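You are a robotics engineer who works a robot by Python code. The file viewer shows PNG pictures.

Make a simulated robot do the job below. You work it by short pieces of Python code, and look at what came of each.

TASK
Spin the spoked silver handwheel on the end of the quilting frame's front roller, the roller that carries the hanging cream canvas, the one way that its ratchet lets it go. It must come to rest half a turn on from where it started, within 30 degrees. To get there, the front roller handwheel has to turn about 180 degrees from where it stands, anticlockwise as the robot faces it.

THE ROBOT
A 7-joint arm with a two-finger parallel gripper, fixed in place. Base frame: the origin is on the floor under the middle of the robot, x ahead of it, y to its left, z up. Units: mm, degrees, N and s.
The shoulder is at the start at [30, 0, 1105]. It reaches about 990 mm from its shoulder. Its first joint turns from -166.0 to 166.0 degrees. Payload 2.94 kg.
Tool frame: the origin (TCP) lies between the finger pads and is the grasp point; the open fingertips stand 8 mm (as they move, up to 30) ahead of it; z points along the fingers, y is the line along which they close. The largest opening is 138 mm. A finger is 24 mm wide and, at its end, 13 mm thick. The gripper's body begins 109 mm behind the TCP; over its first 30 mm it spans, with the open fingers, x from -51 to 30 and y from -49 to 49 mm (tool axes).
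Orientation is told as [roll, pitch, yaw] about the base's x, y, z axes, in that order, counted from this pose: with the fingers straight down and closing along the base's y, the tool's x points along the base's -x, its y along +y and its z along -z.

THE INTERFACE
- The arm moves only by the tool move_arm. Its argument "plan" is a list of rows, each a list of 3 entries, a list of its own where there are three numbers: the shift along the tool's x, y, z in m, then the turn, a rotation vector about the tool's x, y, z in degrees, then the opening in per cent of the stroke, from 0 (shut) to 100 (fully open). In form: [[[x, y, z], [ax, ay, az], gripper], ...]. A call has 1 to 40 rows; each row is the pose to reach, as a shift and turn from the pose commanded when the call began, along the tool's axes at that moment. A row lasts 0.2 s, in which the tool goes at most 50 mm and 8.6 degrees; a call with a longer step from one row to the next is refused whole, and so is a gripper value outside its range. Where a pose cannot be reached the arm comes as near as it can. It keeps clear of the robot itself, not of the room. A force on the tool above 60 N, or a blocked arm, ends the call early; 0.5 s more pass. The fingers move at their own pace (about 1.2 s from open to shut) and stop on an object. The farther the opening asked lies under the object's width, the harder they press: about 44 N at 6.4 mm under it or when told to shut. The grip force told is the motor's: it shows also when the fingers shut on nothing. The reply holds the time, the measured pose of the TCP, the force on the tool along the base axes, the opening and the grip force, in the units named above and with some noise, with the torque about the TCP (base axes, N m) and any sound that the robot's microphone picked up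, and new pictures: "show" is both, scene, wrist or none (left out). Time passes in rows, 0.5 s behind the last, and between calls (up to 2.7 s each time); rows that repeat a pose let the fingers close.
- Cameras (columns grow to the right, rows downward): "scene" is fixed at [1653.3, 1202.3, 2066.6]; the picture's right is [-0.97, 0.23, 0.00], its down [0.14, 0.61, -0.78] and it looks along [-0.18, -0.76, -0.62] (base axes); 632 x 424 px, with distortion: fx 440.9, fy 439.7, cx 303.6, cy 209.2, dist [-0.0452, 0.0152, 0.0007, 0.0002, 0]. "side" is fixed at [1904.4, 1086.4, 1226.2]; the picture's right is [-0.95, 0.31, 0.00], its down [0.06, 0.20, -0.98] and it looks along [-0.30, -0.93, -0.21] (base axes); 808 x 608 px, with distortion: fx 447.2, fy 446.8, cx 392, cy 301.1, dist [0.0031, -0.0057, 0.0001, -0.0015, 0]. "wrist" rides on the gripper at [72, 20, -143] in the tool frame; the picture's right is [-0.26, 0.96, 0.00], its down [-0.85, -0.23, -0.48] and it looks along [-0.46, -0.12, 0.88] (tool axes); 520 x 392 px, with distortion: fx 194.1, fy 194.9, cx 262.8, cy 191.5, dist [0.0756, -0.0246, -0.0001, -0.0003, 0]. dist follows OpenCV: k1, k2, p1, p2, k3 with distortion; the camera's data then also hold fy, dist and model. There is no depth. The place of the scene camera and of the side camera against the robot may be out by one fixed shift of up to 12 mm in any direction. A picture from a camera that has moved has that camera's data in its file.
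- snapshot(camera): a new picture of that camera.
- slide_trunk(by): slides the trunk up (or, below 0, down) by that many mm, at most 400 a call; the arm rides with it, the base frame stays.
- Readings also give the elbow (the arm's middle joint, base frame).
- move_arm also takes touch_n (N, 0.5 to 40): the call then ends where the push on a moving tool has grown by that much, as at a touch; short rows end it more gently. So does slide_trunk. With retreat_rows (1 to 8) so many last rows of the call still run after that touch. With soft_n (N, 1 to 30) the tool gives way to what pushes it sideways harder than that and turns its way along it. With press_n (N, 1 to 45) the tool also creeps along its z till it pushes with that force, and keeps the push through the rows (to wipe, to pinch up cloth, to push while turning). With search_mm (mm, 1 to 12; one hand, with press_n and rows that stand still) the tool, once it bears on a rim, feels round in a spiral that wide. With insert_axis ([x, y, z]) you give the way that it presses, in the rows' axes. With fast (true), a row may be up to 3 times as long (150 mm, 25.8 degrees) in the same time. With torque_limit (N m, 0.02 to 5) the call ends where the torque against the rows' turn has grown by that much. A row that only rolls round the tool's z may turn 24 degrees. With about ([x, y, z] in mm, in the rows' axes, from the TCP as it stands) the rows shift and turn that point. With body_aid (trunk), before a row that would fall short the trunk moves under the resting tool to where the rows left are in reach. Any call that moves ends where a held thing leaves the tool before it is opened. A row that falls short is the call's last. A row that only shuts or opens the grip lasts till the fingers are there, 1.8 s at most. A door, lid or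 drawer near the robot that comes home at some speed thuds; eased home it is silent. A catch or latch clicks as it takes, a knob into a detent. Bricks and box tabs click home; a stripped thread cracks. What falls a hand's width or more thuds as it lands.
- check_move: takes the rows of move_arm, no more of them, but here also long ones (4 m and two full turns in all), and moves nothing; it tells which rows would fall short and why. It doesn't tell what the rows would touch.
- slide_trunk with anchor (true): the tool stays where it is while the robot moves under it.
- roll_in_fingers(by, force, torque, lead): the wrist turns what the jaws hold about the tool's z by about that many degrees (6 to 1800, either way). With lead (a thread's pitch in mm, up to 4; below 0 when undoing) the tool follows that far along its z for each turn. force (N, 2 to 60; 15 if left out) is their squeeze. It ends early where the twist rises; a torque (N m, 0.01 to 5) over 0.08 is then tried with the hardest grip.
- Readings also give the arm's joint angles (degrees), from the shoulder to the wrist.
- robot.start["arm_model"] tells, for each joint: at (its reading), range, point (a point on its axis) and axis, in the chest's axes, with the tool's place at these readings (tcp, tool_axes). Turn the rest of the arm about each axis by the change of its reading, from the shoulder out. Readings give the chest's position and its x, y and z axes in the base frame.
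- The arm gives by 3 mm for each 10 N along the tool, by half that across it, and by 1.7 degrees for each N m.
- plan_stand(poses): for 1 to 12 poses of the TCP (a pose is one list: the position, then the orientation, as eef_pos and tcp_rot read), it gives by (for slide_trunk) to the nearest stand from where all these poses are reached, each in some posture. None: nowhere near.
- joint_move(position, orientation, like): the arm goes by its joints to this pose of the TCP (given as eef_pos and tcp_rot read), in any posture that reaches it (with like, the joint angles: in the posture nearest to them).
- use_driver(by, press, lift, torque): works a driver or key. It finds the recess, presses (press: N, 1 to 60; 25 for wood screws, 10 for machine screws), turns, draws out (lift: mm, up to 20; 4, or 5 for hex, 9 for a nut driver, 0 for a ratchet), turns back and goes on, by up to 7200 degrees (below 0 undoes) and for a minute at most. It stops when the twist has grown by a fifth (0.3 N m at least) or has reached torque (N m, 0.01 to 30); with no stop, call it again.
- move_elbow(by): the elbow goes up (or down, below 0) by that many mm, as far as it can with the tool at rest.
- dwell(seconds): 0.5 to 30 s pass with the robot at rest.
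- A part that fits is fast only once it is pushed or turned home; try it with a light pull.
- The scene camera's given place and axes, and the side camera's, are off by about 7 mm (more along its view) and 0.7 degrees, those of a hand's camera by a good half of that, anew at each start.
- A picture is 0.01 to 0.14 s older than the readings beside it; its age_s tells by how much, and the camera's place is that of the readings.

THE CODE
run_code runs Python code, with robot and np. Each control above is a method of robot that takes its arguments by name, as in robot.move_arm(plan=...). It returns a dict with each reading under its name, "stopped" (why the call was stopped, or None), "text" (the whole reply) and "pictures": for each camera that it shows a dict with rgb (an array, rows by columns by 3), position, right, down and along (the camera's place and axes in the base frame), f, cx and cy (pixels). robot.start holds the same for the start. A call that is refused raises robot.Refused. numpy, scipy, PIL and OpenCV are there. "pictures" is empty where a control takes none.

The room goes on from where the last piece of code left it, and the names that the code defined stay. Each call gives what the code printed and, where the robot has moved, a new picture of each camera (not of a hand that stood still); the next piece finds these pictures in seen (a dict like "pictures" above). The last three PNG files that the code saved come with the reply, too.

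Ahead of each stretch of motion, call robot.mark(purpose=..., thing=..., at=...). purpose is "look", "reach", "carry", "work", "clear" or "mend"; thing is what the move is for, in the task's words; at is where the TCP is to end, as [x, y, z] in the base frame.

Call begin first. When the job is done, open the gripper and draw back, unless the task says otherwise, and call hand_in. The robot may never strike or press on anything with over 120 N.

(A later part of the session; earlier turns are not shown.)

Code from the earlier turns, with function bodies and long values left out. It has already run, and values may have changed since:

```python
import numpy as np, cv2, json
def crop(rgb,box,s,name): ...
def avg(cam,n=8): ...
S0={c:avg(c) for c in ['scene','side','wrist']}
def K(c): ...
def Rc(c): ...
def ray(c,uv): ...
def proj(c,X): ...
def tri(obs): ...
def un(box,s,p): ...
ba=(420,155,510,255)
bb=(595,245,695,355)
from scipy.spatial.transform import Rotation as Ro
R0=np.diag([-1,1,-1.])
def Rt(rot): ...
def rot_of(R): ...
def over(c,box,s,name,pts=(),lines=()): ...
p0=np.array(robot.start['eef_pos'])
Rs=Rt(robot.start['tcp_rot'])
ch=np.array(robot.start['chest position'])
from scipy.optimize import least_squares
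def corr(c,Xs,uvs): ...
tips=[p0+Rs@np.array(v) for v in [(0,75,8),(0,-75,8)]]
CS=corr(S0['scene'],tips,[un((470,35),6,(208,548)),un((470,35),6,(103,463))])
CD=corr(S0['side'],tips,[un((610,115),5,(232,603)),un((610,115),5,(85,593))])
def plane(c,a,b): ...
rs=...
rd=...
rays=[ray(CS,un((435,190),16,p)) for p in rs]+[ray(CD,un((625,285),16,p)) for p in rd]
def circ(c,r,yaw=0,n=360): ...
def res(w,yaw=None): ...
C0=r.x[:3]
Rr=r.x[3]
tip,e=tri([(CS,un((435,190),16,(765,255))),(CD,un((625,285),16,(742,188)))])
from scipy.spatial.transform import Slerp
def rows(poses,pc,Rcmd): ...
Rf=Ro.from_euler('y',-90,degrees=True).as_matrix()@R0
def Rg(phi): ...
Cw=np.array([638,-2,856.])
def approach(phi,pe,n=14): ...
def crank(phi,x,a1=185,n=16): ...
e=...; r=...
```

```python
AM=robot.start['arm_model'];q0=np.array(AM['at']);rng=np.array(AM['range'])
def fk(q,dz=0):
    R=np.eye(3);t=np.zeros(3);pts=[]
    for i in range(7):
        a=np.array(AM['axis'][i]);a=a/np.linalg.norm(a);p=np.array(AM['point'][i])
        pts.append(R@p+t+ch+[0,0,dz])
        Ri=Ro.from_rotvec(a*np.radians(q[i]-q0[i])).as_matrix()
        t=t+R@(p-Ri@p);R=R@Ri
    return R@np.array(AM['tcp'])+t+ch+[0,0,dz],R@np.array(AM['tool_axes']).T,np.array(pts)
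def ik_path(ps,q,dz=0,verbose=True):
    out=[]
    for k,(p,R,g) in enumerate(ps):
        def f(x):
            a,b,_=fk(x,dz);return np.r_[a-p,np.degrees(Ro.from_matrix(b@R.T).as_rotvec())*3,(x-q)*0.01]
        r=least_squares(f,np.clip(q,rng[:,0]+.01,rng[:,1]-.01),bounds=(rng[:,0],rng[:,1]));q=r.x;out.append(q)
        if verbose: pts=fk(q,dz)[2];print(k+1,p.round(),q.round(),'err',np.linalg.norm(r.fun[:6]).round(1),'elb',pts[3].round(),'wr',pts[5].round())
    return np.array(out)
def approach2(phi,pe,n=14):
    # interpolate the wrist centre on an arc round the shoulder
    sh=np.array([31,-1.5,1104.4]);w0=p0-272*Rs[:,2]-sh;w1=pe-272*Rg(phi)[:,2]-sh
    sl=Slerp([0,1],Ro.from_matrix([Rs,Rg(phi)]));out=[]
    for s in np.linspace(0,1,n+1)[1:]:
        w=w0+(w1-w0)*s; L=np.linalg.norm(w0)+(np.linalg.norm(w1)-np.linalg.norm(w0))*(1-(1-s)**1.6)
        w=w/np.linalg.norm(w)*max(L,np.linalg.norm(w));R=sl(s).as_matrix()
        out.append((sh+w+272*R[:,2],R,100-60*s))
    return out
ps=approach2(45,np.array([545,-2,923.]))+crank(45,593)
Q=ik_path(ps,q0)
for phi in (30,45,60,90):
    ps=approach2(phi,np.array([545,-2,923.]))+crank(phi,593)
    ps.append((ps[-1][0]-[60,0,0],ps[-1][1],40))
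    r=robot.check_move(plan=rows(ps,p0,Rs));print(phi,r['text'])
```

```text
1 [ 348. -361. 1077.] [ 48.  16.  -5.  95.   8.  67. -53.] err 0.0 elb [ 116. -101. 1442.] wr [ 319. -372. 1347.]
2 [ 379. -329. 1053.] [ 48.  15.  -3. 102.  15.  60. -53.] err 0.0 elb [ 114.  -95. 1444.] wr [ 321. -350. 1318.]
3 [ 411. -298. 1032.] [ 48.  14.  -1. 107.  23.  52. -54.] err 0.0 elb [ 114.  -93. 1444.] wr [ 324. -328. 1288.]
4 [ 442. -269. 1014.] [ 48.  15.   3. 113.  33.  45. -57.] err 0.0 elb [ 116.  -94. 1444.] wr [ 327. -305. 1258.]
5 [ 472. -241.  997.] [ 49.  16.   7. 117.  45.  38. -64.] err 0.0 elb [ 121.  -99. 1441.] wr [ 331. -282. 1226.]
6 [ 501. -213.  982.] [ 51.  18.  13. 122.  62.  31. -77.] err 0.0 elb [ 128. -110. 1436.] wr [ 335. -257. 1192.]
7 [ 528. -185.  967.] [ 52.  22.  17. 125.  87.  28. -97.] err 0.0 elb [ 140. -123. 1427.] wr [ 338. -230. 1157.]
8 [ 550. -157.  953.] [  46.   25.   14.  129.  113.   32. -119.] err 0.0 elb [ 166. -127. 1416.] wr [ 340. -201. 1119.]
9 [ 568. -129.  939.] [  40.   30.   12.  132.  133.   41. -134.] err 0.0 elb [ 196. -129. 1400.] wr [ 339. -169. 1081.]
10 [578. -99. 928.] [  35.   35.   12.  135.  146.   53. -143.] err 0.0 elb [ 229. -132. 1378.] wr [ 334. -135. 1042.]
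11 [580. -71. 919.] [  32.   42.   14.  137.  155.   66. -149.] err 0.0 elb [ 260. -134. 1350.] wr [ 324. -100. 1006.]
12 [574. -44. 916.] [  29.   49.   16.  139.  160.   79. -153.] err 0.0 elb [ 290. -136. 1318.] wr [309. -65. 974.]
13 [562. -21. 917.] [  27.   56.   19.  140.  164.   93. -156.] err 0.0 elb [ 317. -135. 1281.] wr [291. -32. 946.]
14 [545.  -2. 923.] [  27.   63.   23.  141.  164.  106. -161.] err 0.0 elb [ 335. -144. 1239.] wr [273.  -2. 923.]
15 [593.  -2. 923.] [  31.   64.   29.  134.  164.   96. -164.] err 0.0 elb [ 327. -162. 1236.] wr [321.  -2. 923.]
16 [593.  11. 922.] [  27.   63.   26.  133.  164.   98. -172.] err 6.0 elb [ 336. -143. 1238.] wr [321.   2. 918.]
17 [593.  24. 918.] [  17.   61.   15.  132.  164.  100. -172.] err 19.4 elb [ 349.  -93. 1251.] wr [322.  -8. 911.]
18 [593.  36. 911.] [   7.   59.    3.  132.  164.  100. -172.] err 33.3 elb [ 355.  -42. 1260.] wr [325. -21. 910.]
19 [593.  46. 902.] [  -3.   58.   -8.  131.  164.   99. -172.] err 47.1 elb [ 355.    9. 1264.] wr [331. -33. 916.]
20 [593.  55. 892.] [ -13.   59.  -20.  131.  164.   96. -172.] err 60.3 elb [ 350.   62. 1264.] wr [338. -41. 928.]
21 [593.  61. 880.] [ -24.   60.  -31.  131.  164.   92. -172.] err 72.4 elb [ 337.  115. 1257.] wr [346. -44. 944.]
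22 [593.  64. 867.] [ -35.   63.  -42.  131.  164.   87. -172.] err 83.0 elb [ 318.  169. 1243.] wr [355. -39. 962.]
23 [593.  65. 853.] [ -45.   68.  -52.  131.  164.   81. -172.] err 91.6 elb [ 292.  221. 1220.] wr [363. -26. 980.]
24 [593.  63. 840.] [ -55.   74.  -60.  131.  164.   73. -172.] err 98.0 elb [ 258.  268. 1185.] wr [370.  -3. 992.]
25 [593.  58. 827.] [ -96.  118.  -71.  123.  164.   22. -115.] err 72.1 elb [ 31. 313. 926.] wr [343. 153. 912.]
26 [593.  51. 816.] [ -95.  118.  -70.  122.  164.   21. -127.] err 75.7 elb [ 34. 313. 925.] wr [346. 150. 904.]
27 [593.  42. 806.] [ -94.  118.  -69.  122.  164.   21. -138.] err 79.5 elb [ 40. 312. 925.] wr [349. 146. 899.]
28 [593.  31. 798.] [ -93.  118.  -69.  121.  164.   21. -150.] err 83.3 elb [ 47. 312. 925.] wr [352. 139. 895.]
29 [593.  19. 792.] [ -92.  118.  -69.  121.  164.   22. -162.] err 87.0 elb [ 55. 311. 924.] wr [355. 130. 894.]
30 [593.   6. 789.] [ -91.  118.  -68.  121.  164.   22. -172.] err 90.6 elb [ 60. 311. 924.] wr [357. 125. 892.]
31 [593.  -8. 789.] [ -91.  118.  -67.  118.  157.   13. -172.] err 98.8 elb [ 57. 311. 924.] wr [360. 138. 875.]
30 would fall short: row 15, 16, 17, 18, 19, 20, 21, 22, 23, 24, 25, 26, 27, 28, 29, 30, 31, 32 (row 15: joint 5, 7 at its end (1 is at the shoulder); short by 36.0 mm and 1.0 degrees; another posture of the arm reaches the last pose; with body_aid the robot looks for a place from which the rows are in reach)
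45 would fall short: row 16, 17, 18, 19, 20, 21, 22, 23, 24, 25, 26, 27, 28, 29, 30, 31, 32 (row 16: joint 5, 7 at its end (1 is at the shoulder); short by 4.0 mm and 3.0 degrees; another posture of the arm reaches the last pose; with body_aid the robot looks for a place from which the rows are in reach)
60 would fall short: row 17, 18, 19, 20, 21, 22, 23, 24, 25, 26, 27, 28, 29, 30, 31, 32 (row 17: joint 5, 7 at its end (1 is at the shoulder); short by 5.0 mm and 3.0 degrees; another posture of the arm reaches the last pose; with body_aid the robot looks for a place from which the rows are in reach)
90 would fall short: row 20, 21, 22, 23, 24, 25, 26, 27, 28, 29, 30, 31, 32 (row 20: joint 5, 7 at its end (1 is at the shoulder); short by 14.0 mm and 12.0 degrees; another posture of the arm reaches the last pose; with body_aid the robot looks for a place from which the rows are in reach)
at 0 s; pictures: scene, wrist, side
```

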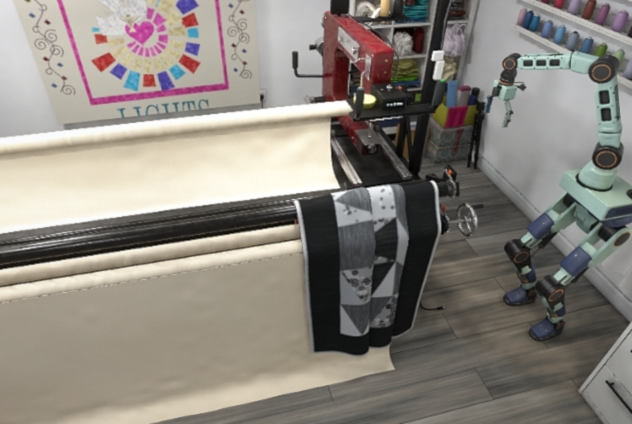

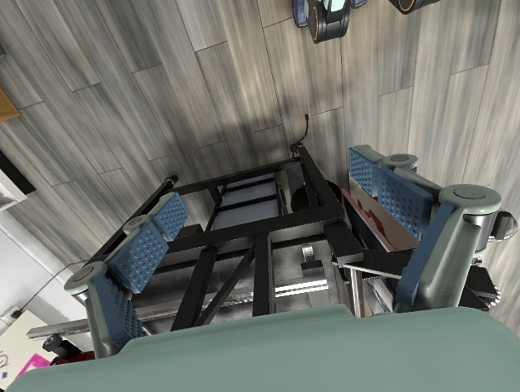

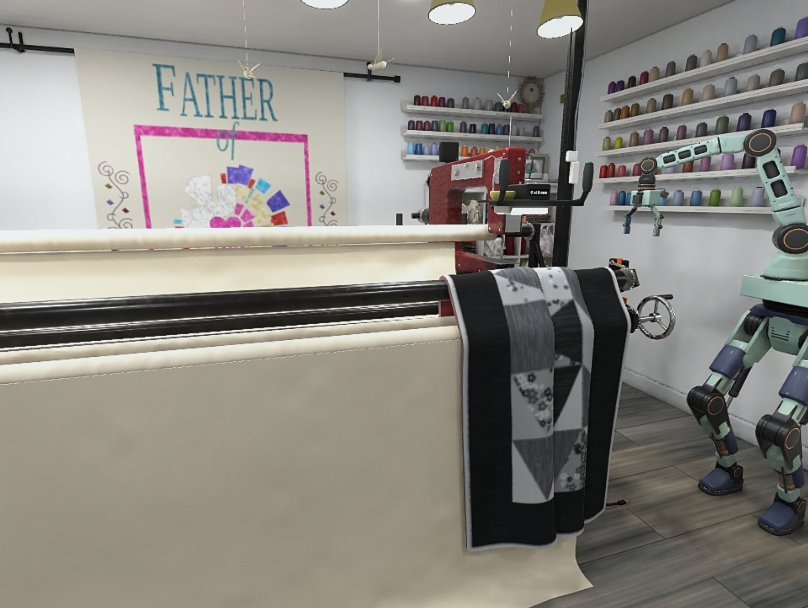

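```python
def ik(p,R,qn,w=None):
    w=np.ones(7)*0.01 if w is None else w
    def f(x):
        a,b,_=fk(x);return np.r_[a-p,np.degrees(Ro.from_matrix(b@R.T).as_rotvec())*3,(x-qn)*w]
    return least_squares(f,qn,bounds=(rng[:,0],rng[:,1])).x
pe=np.array([540,-2,923.])
for phi in (30,45,60):
    qe=ik(pe,Rg(phi),np.array([10,60,5,140,0,-100,phi]))
    print(phi,qe.round())
    ps=[]
    for s in np.linspace(0,1,15)[1:]:
        p,R,_=fk(q0+(qe-q0)*s);ps.append((p,R,100))
    if phi==45: print(np.array([p for p,_,_ in ps]).round())
    ps+=crank(phi,593);ps.append((ps[-1][0]-[55,0,0],ps[-1][1],40))
    if phi==45: ik_path(ps[13:],qe)
    r=robot.check_move(plan=rows(ps,p0,Rs));print(phi,r['text'])
```

```text
30 [   5.   59.    4.  142.   -3. -110.   25.]
30 every row is in reach
45 [   5.   59.    4.  142.   -3. -110.   40.]
[[ 366. -407. 1056.]
 [ 412. -409. 1014.]
 [ 455. -402.  976.]
 [ 496. -387.  943.]
 [ 532. -364.  915.]
 [ 563. -334.  893.]
 [ 587. -297.  877.]
 [ 604. -257.  866.]
 [ 613. -212.  861.]
 [ 614. -167.  863.]
 [ 607. -121.  870.]
 [ 591.  -78.  882.]
 [ 569.  -37.  900.]
 [ 540.   -2.  923.]]
1 [540.  -2. 923.] [   5.   59.    4.  142.   -3. -110.   40.] err 0.0 elb [ 355.  -28. 1263.] wr [268.  -2. 923.]
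2 [593.  -2. 923.] [   5.   57.    5.  134.   -3. -100.   41.] err 0.0 elb [ 350.  -27. 1273.] wr [321.  -2. 923.]
3 [593.  11. 922.] [   0.   57.    3.  134.    1. -101.   31.] err 0.0 elb [ 352.   -2. 1272.] wr [321.  11. 922.]
4 [593.  24. 918.] [  -4.   58.    1.  133.    5. -101.   22.] err 0.0 elb [ 353.   22. 1268.] wr [321.  24. 918.]
5 [593.  36. 911.] [  -9.   59.   -1.  132.    8. -101.   13.] err 0.0 elb [ 354.   47. 1261.] wr [321.  36. 911.]
6 [593.  46. 902.] [ -13.   61.   -3.  131.   11. -101.    4.] err 0.0 elb [ 354.   70. 1252.] wr [321.  46. 902.]
7 [593.  55. 892.] [ -17.   63.   -5.  130.   15. -101.   -5.] err 0.0 elb [ 353.   93. 1240.] wr [321.  55. 892.]
8 [593.  61. 880.] [ -21.   65.   -8.  128.   18. -100.  -14.] err 0.0 elb [ 351.  114. 1226.] wr [321.  61. 880.]
9 [593.  64. 867.] [ -24.   68.  -10.  127.   20. -100.  -22.] err 0.0 elb [ 349.  134. 1210.] wr [321.  64. 867.]
10 [593.  65. 853.] [-27.  71. -13. 125.  23. -99. -31.] err 0.0 elb [ 346.  153. 1193.] wr [321.  65. 853.]
11 [593.  63. 840.] [-30.  74. -15. 123.  25. -99. -39.] err 0.0 elb [ 342.  169. 1174.] wr [321.  63. 840.]
12 [593.  58. 827.] [-33.  77. -18. 122.  27. -98. -47.] err 0.0 elb [ 338.  183. 1155.] wr [321.  58. 827.]
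13 [593.  51. 816.] [-35.  80. -20. 120.  29. -97. -55.] err 0.0 elb [ 333.  196. 1136.] wr [321.  51. 816.]
14 [593.  42. 806.] [-37.  83. -23. 119.  31. -96. -63.] err 0.0 elb [ 327.  206. 1117.] wr [321.  42. 806.]
15 [593.  31. 798.] [-39.  86. -26. 118.  33. -95. -71.] err 0.0 elb [ 321.  214. 1098.] wr [321.  31. 798.]
16 [593.  19. 792.] [-41.  89. -29. 118.  35. -94. -79.] err 0.0 elb [ 315.  221. 1080.] wr [321.  19. 792.]
17 [593.   6. 789.] [-42.  92. -32. 117.  36. -92. -86.] err 0.0 elb [ 308.  227. 1062.] wr [321.   6. 789.]
18 [593.  -8. 789.] [-44.  95. -35. 117.  37. -91. -94.] err 0.0 elb [ 301.  232. 1046.] wr [321.  -8. 789.]
19 [538.  -8. 789.] [-46.  96. -30. 124.  42. -98. -91.] err 0.0 elb [ 291.  241. 1037.] wr [266.  -8. 789.]
45 every row is in reach
60 [   5.   59.    4.  142.   -3. -110.   55.]
60 every row is in reach
at 0 s; pictures: scene, wrist, side
```

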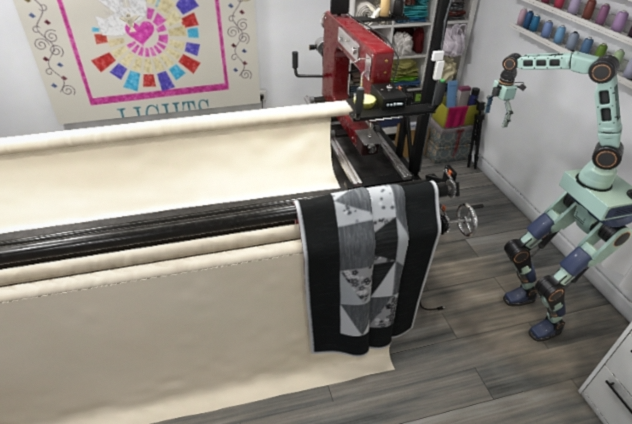

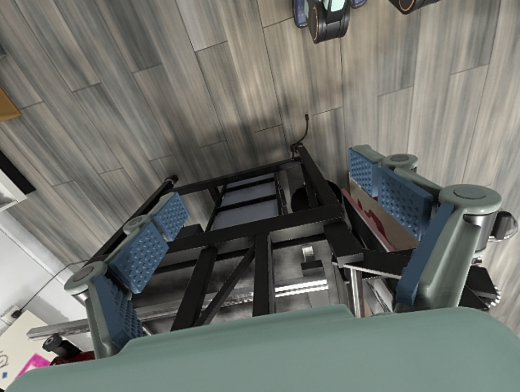

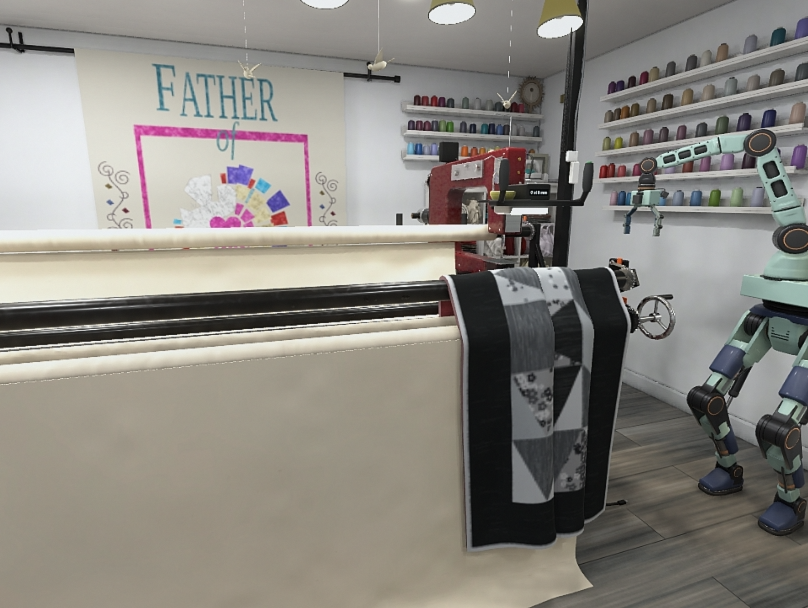

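```python
for n,a,b in [('handlebar',(441,86),(589,166)),('white box',(438,62),(572,165))]:
    print(n,tri([(CS,a),(CD,b)]))
for n,a in [('legA',(176,178)),('legB',(297,150))]:
    o,d=ray(S0['wrist'],a);print(n,(o+d*(50-o[2])/d[2]).round())
phi=25;pe=np.array([535,-2,923.])
qe=ik(pe,Rg(phi),np.array([12,60,8,140,-5,-100,phi]));print(qe.round(1))
N=16
def cost(x):
    Q=np.vstack([q0,x.reshape(-1,7),qe]);F=[fk(q) for q in Q];Pp=np.array([f[0] for f in F])
    return np.r_[np.diff(Q,axis=0).ravel()*1.0,np.diff(Pp,axis=0).ravel()*0.6,np.diff(Pp,2,axis=0).ravel()*1.0,np.maximum(Pp[:,0]-535,0)*3,np.maximum(Q[:,3]-142,0)*10,np.maximum(-111-Q[:,5],0)*10,Q[:,4]*0.3]
x0=np.array([q0+(qe-q0)*s for s in np.linspace(0,1,N+1)[1:-1]]).ravel()
r=least_squares(cost,x0,max_nfev=25)
QA=np.vstack([q0,r.x.reshape(-1,7),qe])
for q in QA: p,R,pts=fk(q);print(q.round(),p.round(),R[:,2].round(2),pts[5].round())
```

```text
handlebar (array([ 726.05331669, -265.42625919, 1352.89856394]), [np.float64(0.9685784453656401), np.float64(0.9685784453657978)])
white box (array([ 643.39401985, -456.66989902, 1373.08154506]), [np.float64(0.7041678600326012), np.float64(0.7041678600326122)])
legA [  619. -1075.    50.]
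legB [ 643. -262.   50.]
[   7.7   59.1    6.4  142.3   -4.7 -110.7   17.9]
[ 49.  18.  -6.  88.   2.  74. -56.] [ 319. -396. 1102.] [ 0. -0. -1.] [ 319. -396. 1374.]
[ 46.  15.  -5.  96.   1.  65. -51.] [ 341. -377. 1083.] [ 0.05 -0.07 -1.  ] [ 327. -358. 1354.]
[ 43.  12.  -4. 103.   0.  55. -46.] [ 363. -357. 1064.] [ 0.11 -0.14 -0.98] [ 333. -320. 1332.]
[ 40.  10.  -3. 110.  -1.  44. -42.] [ 385. -338. 1046.] [ 0.18 -0.2  -0.96] [ 335. -284. 1308.]
[ 37.   8.  -2. 117.  -2.  33. -37.] [ 406. -318. 1028.] [ 0.27 -0.25 -0.93] [ 334. -251. 1281.]
[ 35.   8.  -1. 123.  -3.  22. -33.] [ 427. -297. 1010.] [ 0.36 -0.29 -0.89] [ 330. -220. 1252.]
[ 32.   9.  -1. 129.  -4.  10. -28.] [ 448. -277.  993.] [ 0.45 -0.31 -0.84] [ 325. -193. 1221.]
[ 30.  11.  -0. 133.  -6.  -3. -23.] [ 467. -255.  976.] [ 0.55 -0.31 -0.78] [ 319. -170. 1188.]
[ 28.  14.  -0. 137.  -8. -16. -19.] [ 486. -233.  960.] [ 0.64 -0.3  -0.71] [ 312. -152. 1153.]
[ 27.  19.  -0. 140. -11. -30. -14.] [ 503. -211.  946.] [ 0.73 -0.26 -0.63] [ 305. -140. 1119.]
[ 25.  25.  -1. 142. -15. -44. -10.] [ 518. -187.  933.] [ 0.81 -0.2  -0.55] [ 298. -132. 1083.]
[ 24.  32.  -2. 142. -20. -57.  -5.] [ 529. -162.  922.] [ 0.88 -0.12 -0.46] [ 290. -130. 1048.]
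[ 23.  40.  -3. 142. -24. -73.  -0.] [ 535. -134.  914.] [ 0.94 -0.04 -0.34] [ 280. -124. 1008.]
[ 21.  48.  -2. 142. -23. -88.   4.] [ 536. -104.  911.] [ 0.98  0.01 -0.21] [ 270. -106.  969.]
[  17.   54.   -0.  142.  -18. -100.    9.] [536. -71. 913.] [ 0.99  0.01 -0.1 ] [265. -74. 941.]
[  12.   58.    3.  142.  -12. -107.   13.] [535. -37. 917.] [ 1.    0.01 -0.03] [264. -38. 926.]
[   8.   59.    6.  142.   -5. -111.   18.] [535.  -2. 923.] [ 1.  0. -0.] [263.  -2. 923.]
at 0 s; pictures: none, as the robot has not moved
```

```python
from scipy.interpolate import CubicSpline
cs=CubicSpline(np.linspace(0,1,len(QA)),QA)
def ease(t,a=0.2):
    v=1/(1-a)
    return v*t*t/(2*a) if t<a else (1-v*(1-t)**2/(2*a) if t>1-a else v*(t-a/2))
pe=np.array([531,-1,923.]);n=22;ps=[]
pf0,Rf0,_=fk(q0);pf1=fk(qe)[0]
for t in np.linspace(0,1,n+1)[1:]:
    s=ease(t);p,R,_=fk(cs(s));p=p+(p0-pf0)*(1-s)+(pe-pf1)*s
    ps.append((p,R,100-55*min(1,s*1.3)))
ps[-1]=(pe,Rg(phi),45)
chk=ps+crank(phi,593,185,14);chk.append((chk[-1][0]-[55,0,0],chk[-1][1],40))
c=robot.check_move(plan=rows(chk,p0,Rs));print(c['text'])
if 'every row' in c['text']:
    robot.mark(purpose='reach',thing='crank handle of the front roller handwheel',at=pe.tolist())
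    r=robot.move_arm(plan=rows(ps,p0,Rs));print(r['text'])
    pc,Rcm=pe.copy(),Rg(phi)
```

```text
every row is in reach
Traceback (most recent call last):
  File "code10", line 17, in <module>
    r=robot.move_arm(plan=rows(ps,p0,Rs));print(r['text'])
Refused: row 15 steps farther than a row can; nothing moved
at 0 s; pictures: scene, wrist, side
```

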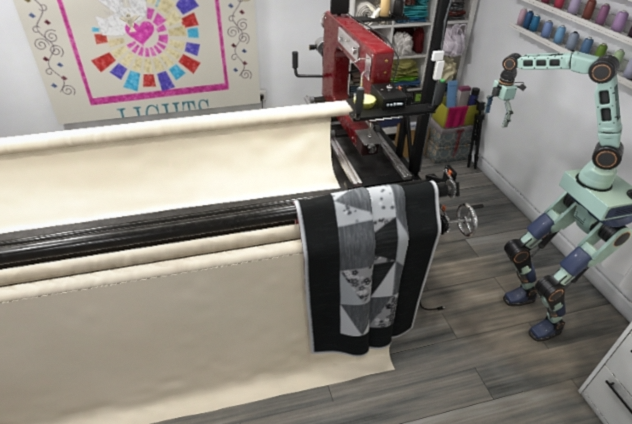

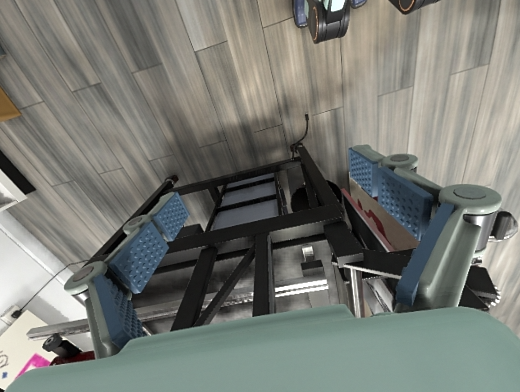

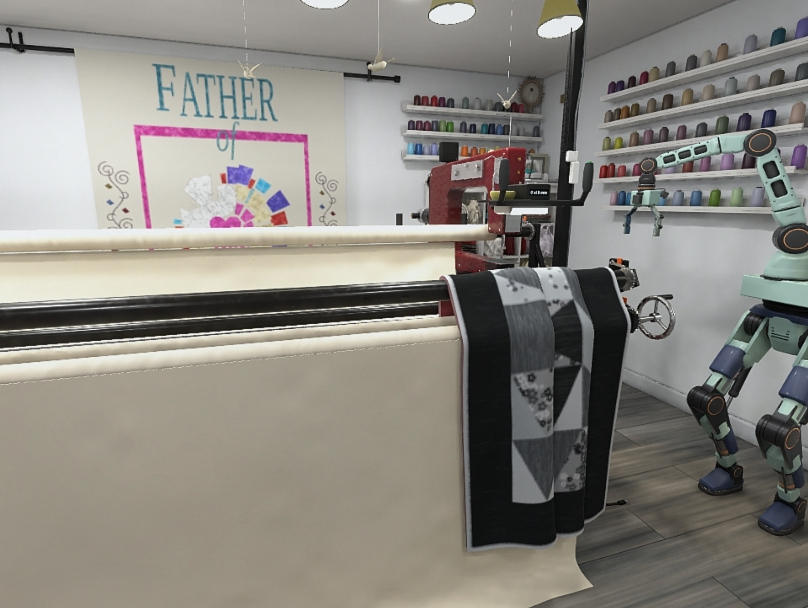

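```python
def steps(ps,p,R):
    a=[];b=[]
    for pp,RR,_ in ps:
        a.append(np.linalg.norm(pp-p));b.append(np.degrees(Ro.from_matrix(R.T@RR).magnitude()));p,R=pp,RR
    return max(a),max(b)
n=27;ps=[]
for t in np.linspace(0,1,n+1)[1:]:
    s=ease(t);p,R,_=fk(cs(s));p=p+(p0-pf0)*(1-s)+(pe-pf1)*s
    ps.append((p,R,100-55*min(1,s*1.3)))
ps[-1]=(pe,Rg(phi),45)
print(steps(ps,p0,Rs))
chk=ps+crank(phi,593,185,11);chk.append((chk[-1][0]-[55,0,0],chk[-1][1],40))
c=robot.check_move(plan=rows(chk,p0,Rs));print(c['text'])
if 'every row' in c['text']:
    robot.mark(purpose='reach',thing='crank handle of the front roller handwheel',at=pe.tolist())
    r=robot.move_arm(plan=rows(ps,p0,Rs));print(r['text'])
    pc,Rcm=pe.copy(),Rg(phi)
```

```text
(np.float64(25.592825640703296), np.float64(8.160324593766772))
every row is in reach
time_s: 5.8
eef_pos: [530.3, -0.4, 920.3]
tcp_rot: [89.7, -65.3, -89.8]
ft_force: [0.9, 0.7, 0.2]
wrist_torque: [0.0, 0.0, -0.03]
grip_width: 61.9
grip_force: 0.3
joint angles: [39.0, 69.8, 31.4, 142.6, -24.0, -103.9, -13.7]
elbow: [312.7, -205.3, 1205.3]
joints allow a turn about the tool's z of: [240.0, -290.0]
trunk travel left (down, up): [-325.0, 129.0]
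chest position: [0.6, 0.0, 1105.8]
chest axes: [[1.0, 0.0, -0.0001], [0.0, 1.0, -0.0001], [0.0001, 0.0001, 1.0]]
at 6 s; pictures: scene, wrist, side
```

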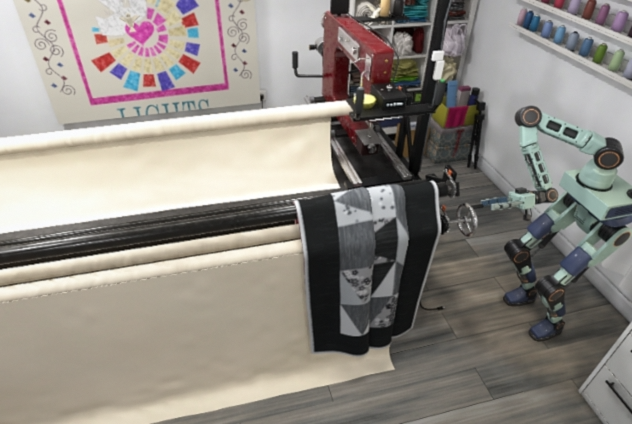

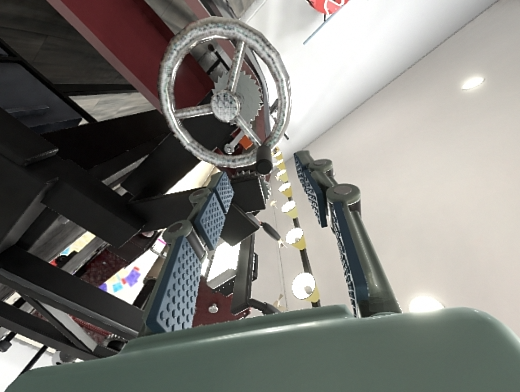

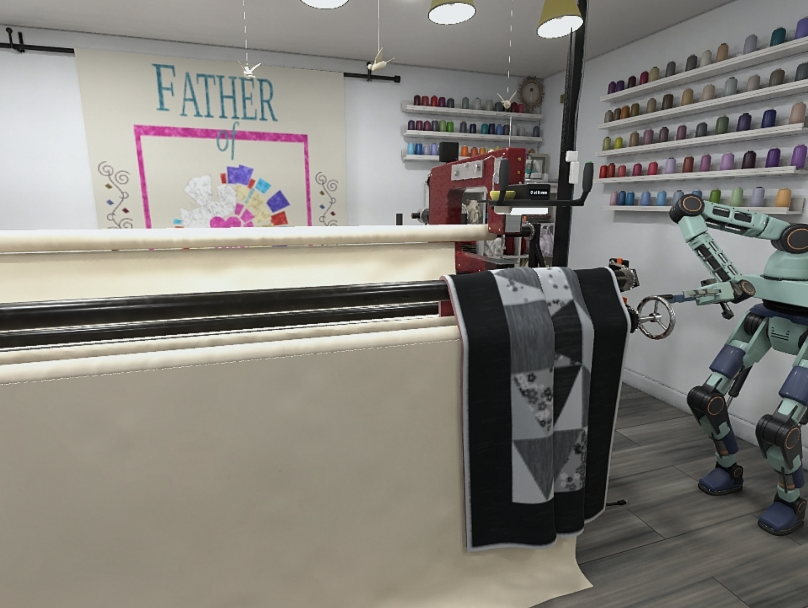

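```python
S1={c:avg(c,6) for c in ['scene','side','wrist']}
rr=robot.snapshot(camera='wrist');print(rr['text'])
W=S1['wrist'];print({a:b for a,b in W.items() if a!='rgb'})
def recal(c,img): d=dict(c);d['rgb']=img['rgb'];return d
over(W,(145,5,345,235),5,'a.png',[C0,tip],[circ(C0,Rr),[tip,tip+[60,0,0]]])
crop(W['rgb'],(150,8,305,185),6,'b.png')
over(recal(CD,S1['side']),(625,265,765,345),8,'c.png',[C0,tip,np.array(r['eef_pos'])],[circ(C0,Rr)])
```

```text
taken
{'position': array([388.2,  45.6, 862.7]), 'right': array([0.0021, 0.7688, 0.6396]), 'down': array([-0.4756, -0.5618,  0.6768]), 'along': array([ 0.8797, -0.3055,  0.3644]), 'f': 194.1, 'cx': 262.8, 'cy': 191.5, 'fy': 194.9, 'dist': array([ 0.0756, -0.0246, -0.0001, -0.0003,  0.    ]), 'model': 'radial', 'age_s': 0.02}
at 6 s; pictures: a.png, b.png, c.png
```

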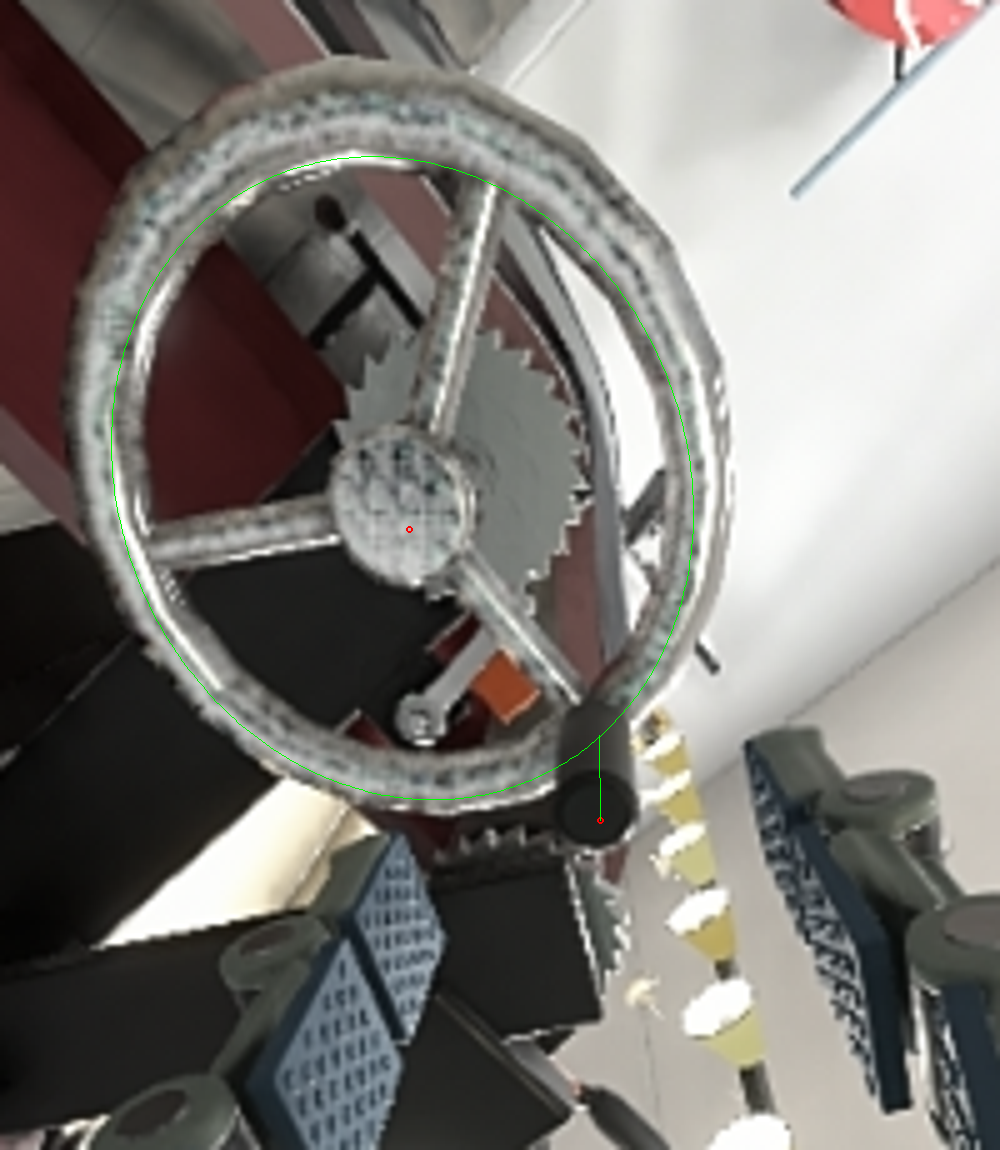

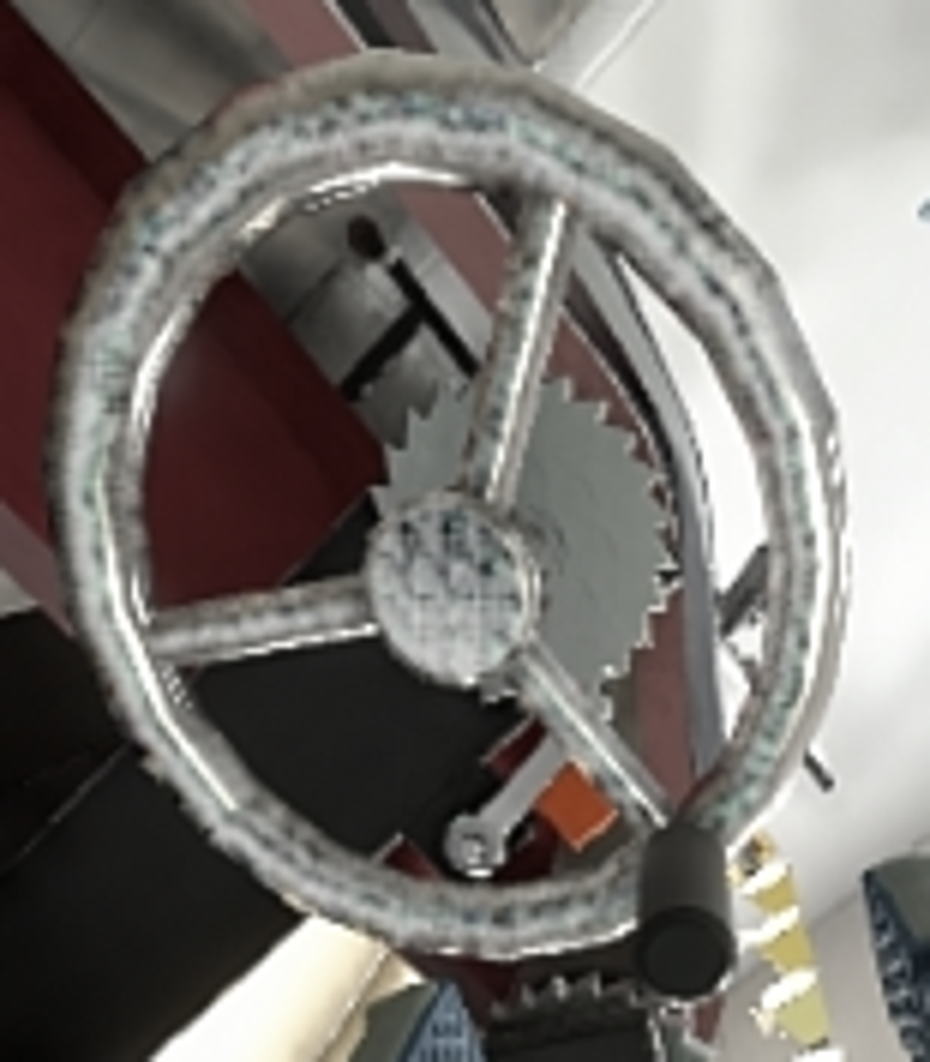

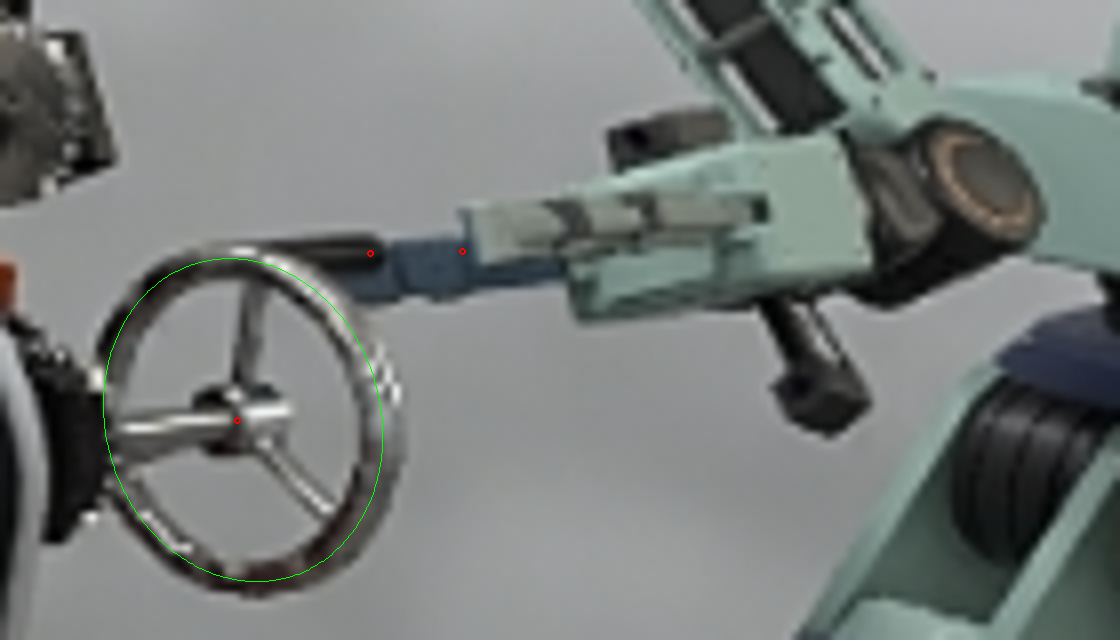

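```python
bx=(150,8)
outer=[(385,47),(250,93),(130,182),(65,330),(47,480),(72,630),(150,775),(300,908),(490,960),(790,765),(850,580),(838,420),(775,270),(660,145),(530,68)]
inner=[(400,180),(290,212),(215,295),(160,400),(142,520),(190,690),(255,800),(380,868),(490,885),(600,866),(725,745),(765,620),(755,460),(700,340),(630,255)]
ro=[ray(W,un(bx,6,p)) for p in outer];ri=[ray(W,un(bx,6,p)) for p in inner]
def dist(C,rs): return np.array([np.min(np.linalg.norm(np.cross(C-o,d),axis=1)) for o,d in rs])
for R_ in (65,67,69):
    f=least_squares(lambda w:dist(circ(w[:3],R_,0,3000),ro+ri)-w[3],[632,-2,855,7.5]);print(R_,f.x.round(1),np.abs(f.fun).max().round(1))
f=least_squares(lambda w:np.r_[dist(circ(w[:3],w[4],0,3000),ro+ri)-w[3],dist(circ(w[:3],w[4],0,3000),rays)*0.5],[632,-2,855,7.5,67]);print('joint',f.x.round(1),f.fun.round(1))
for n,p,xs in [('hub face',(447,590),(615,620,625)),('tip',(682,950),(570,575,580)),('base',(684,860),(620,625,630))]:
    o,d=ray(W,un(bx,6,p));print(n,[(o+d*(x-o[0])/d[0]).round(1) for x in xs])
pm=np.array(r['eef_pos']);Rm=Rt(r['tcp_rot']);print(Rm.round(3),(Rm.T@(W['position']-pm)).round(1))
L=[[pm+Rm@np.array(v) for v in [(-12,s*31,-20),(-12,s*31,26),(12,s*31,26),(12,s*31,-20)]] for s in (-1,1)]
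over(W,(190,135,350,255),6,'a.png',[pm],L)
over(recal(CS,S1['scene']),(440,175,550,245),9,'b.png',[pm],L)
over(recal(CD,S1['side']),(645,280,715,320),14,'c.png',[pm],L)
```

```text
65 [626.8   1.  852.1   7.4] 2.6
67 [ 6.342e+02 -4.000e-01  8.517e+02  7.600e+00] 2.7
69 [641.5  -1.8 851.4   7.9] 2.8
joint [637.9  -1.6 852.3   7.8  68. ] [ 1.4  0.3  1.1 -0.3 -0.3  0.2 -0.2 -0.4 -0.5 -2.6 -0.3  0.8  1.2  0.7
  1.3 -1.2 -1.2  0.7  0.7  0.   0.3 -2.4  0.3  1.4  0.4  0.9  0.6 -0.4
 -0.8 -1.7  1.8  0.5  0.7  0.5  0.3  0.9  2.8  3.3  1.6  0.7  1.   0.9
  1.3  1.2  1.8  1.9  0.5  0.1  1.1  2.   2.8  2.8  2.   1.4  0.9  0.3
  0.2]
hub face [array([615. ,   0.9, 851.5]), array([620. ,  -0. , 851.2]), array([625.,  -1., 851.])]
tip [array([570. ,   1.2, 916.2]), array([575. ,  -0. , 917.7]), array([580. ,  -1.2, 919.1])]
base [array([620. ,   1.6, 916.4]), array([6.250e+02, 6.000e-01, 9.175e+02]), array([ 6.300e+02, -3.000e-01,  9.187e+02])]
[[-0.001  0.002  1.   ]
 [ 0.418  0.909 -0.001]
 [-0.909  0.418 -0.002]] [  71.8   17.4 -142. ]
at 6 s; pictures: a.png, b.png, c.png
```

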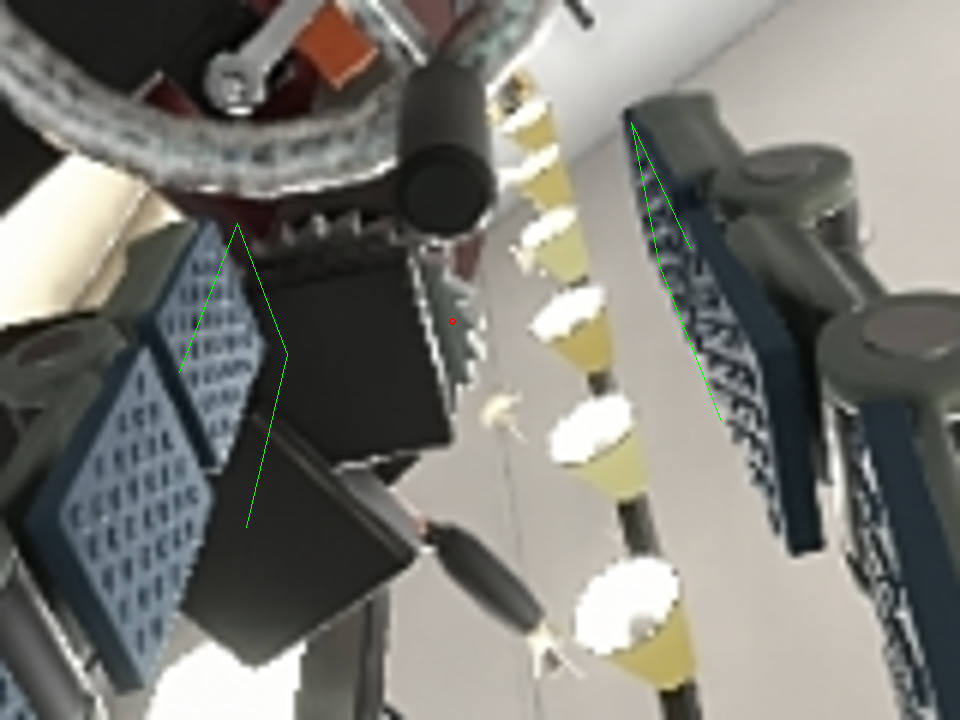

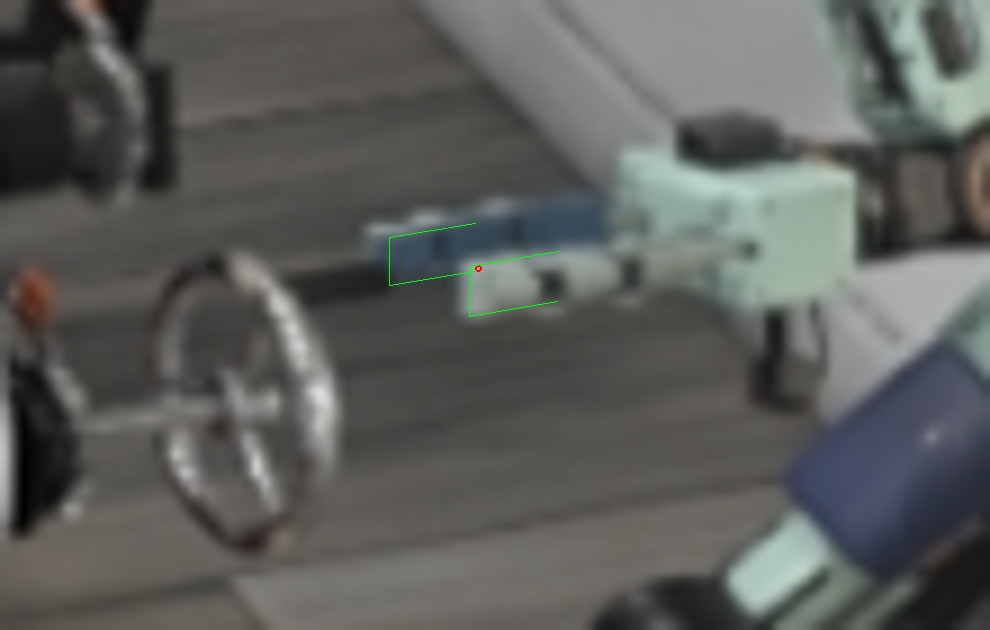

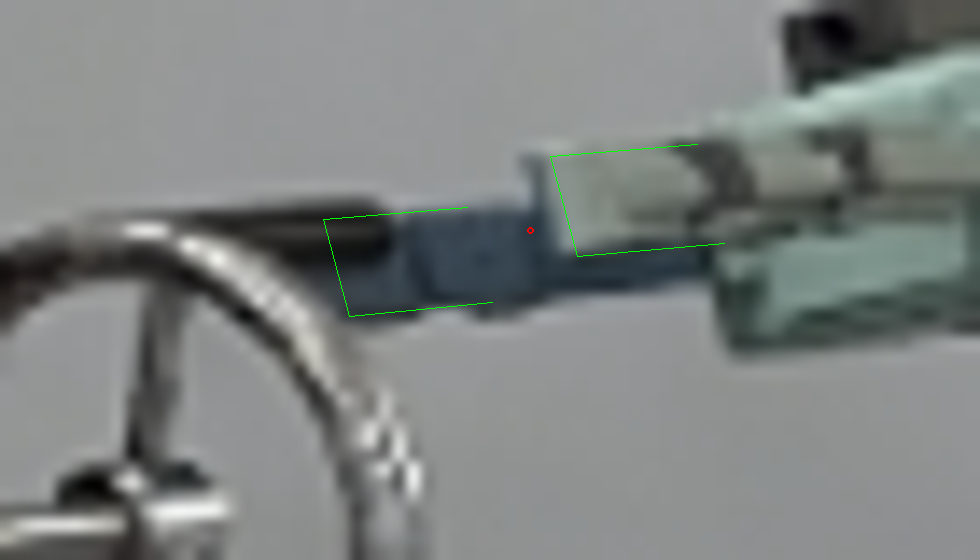

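```python
pg=pc+np.array([57,0,0.5])
ps=[(pc+(pg-pc)*s,Rcm,g) for s,g in [(0.12,42),(0.35,38),(0.6,34),(0.8,31),(0.94,28),(1,24)]]+[(pg,Rcm,0)]
robot.mark(purpose='reach',thing='crank handle of the front roller handwheel',at=[588,-0.5,921])
r=robot.move_arm(plan=rows(ps,pc,Rcm),show='both');print(r['text'])
pc=pg.copy()
crop(r['pictures']['wrist']['rgb'],(120,0,380,260),4,'a.png')
crop(robot.snapshot(camera='side')['pictures']['side']['rgb'],(625,265,735,345),9,'b.png')
```

```text
time_s: 8.0
eef_pos: [587.2, -0.2, 921.9]
tcp_rot: [89.7, -64.8, -89.6]
ft_force: [0.6, 3.0, 1.5]
wrist_torque: [-0.04, -0.04, 0.05]
grip_width: 18.3
grip_force: 43.0
joint angles: [38.0, 68.1, 34.6, 134.2, -20.1, -94.7, -10.7]
elbow: [313.5, -197.0, 1212.2]
joints allow a turn about the tool's z of: [240.0, -280.0]
trunk travel left (down, up): [-325.0, 129.0]
chest position: [0.4, 0.1, 1105.8]
chest axes: [[1.0, 0.0, 0.0001], [0.0, 1.0, -0.0003], [-0.0001, 0.0003, 1.0]]
at 8 s; pictures: scene, wrist, side, a.png, b.png
```

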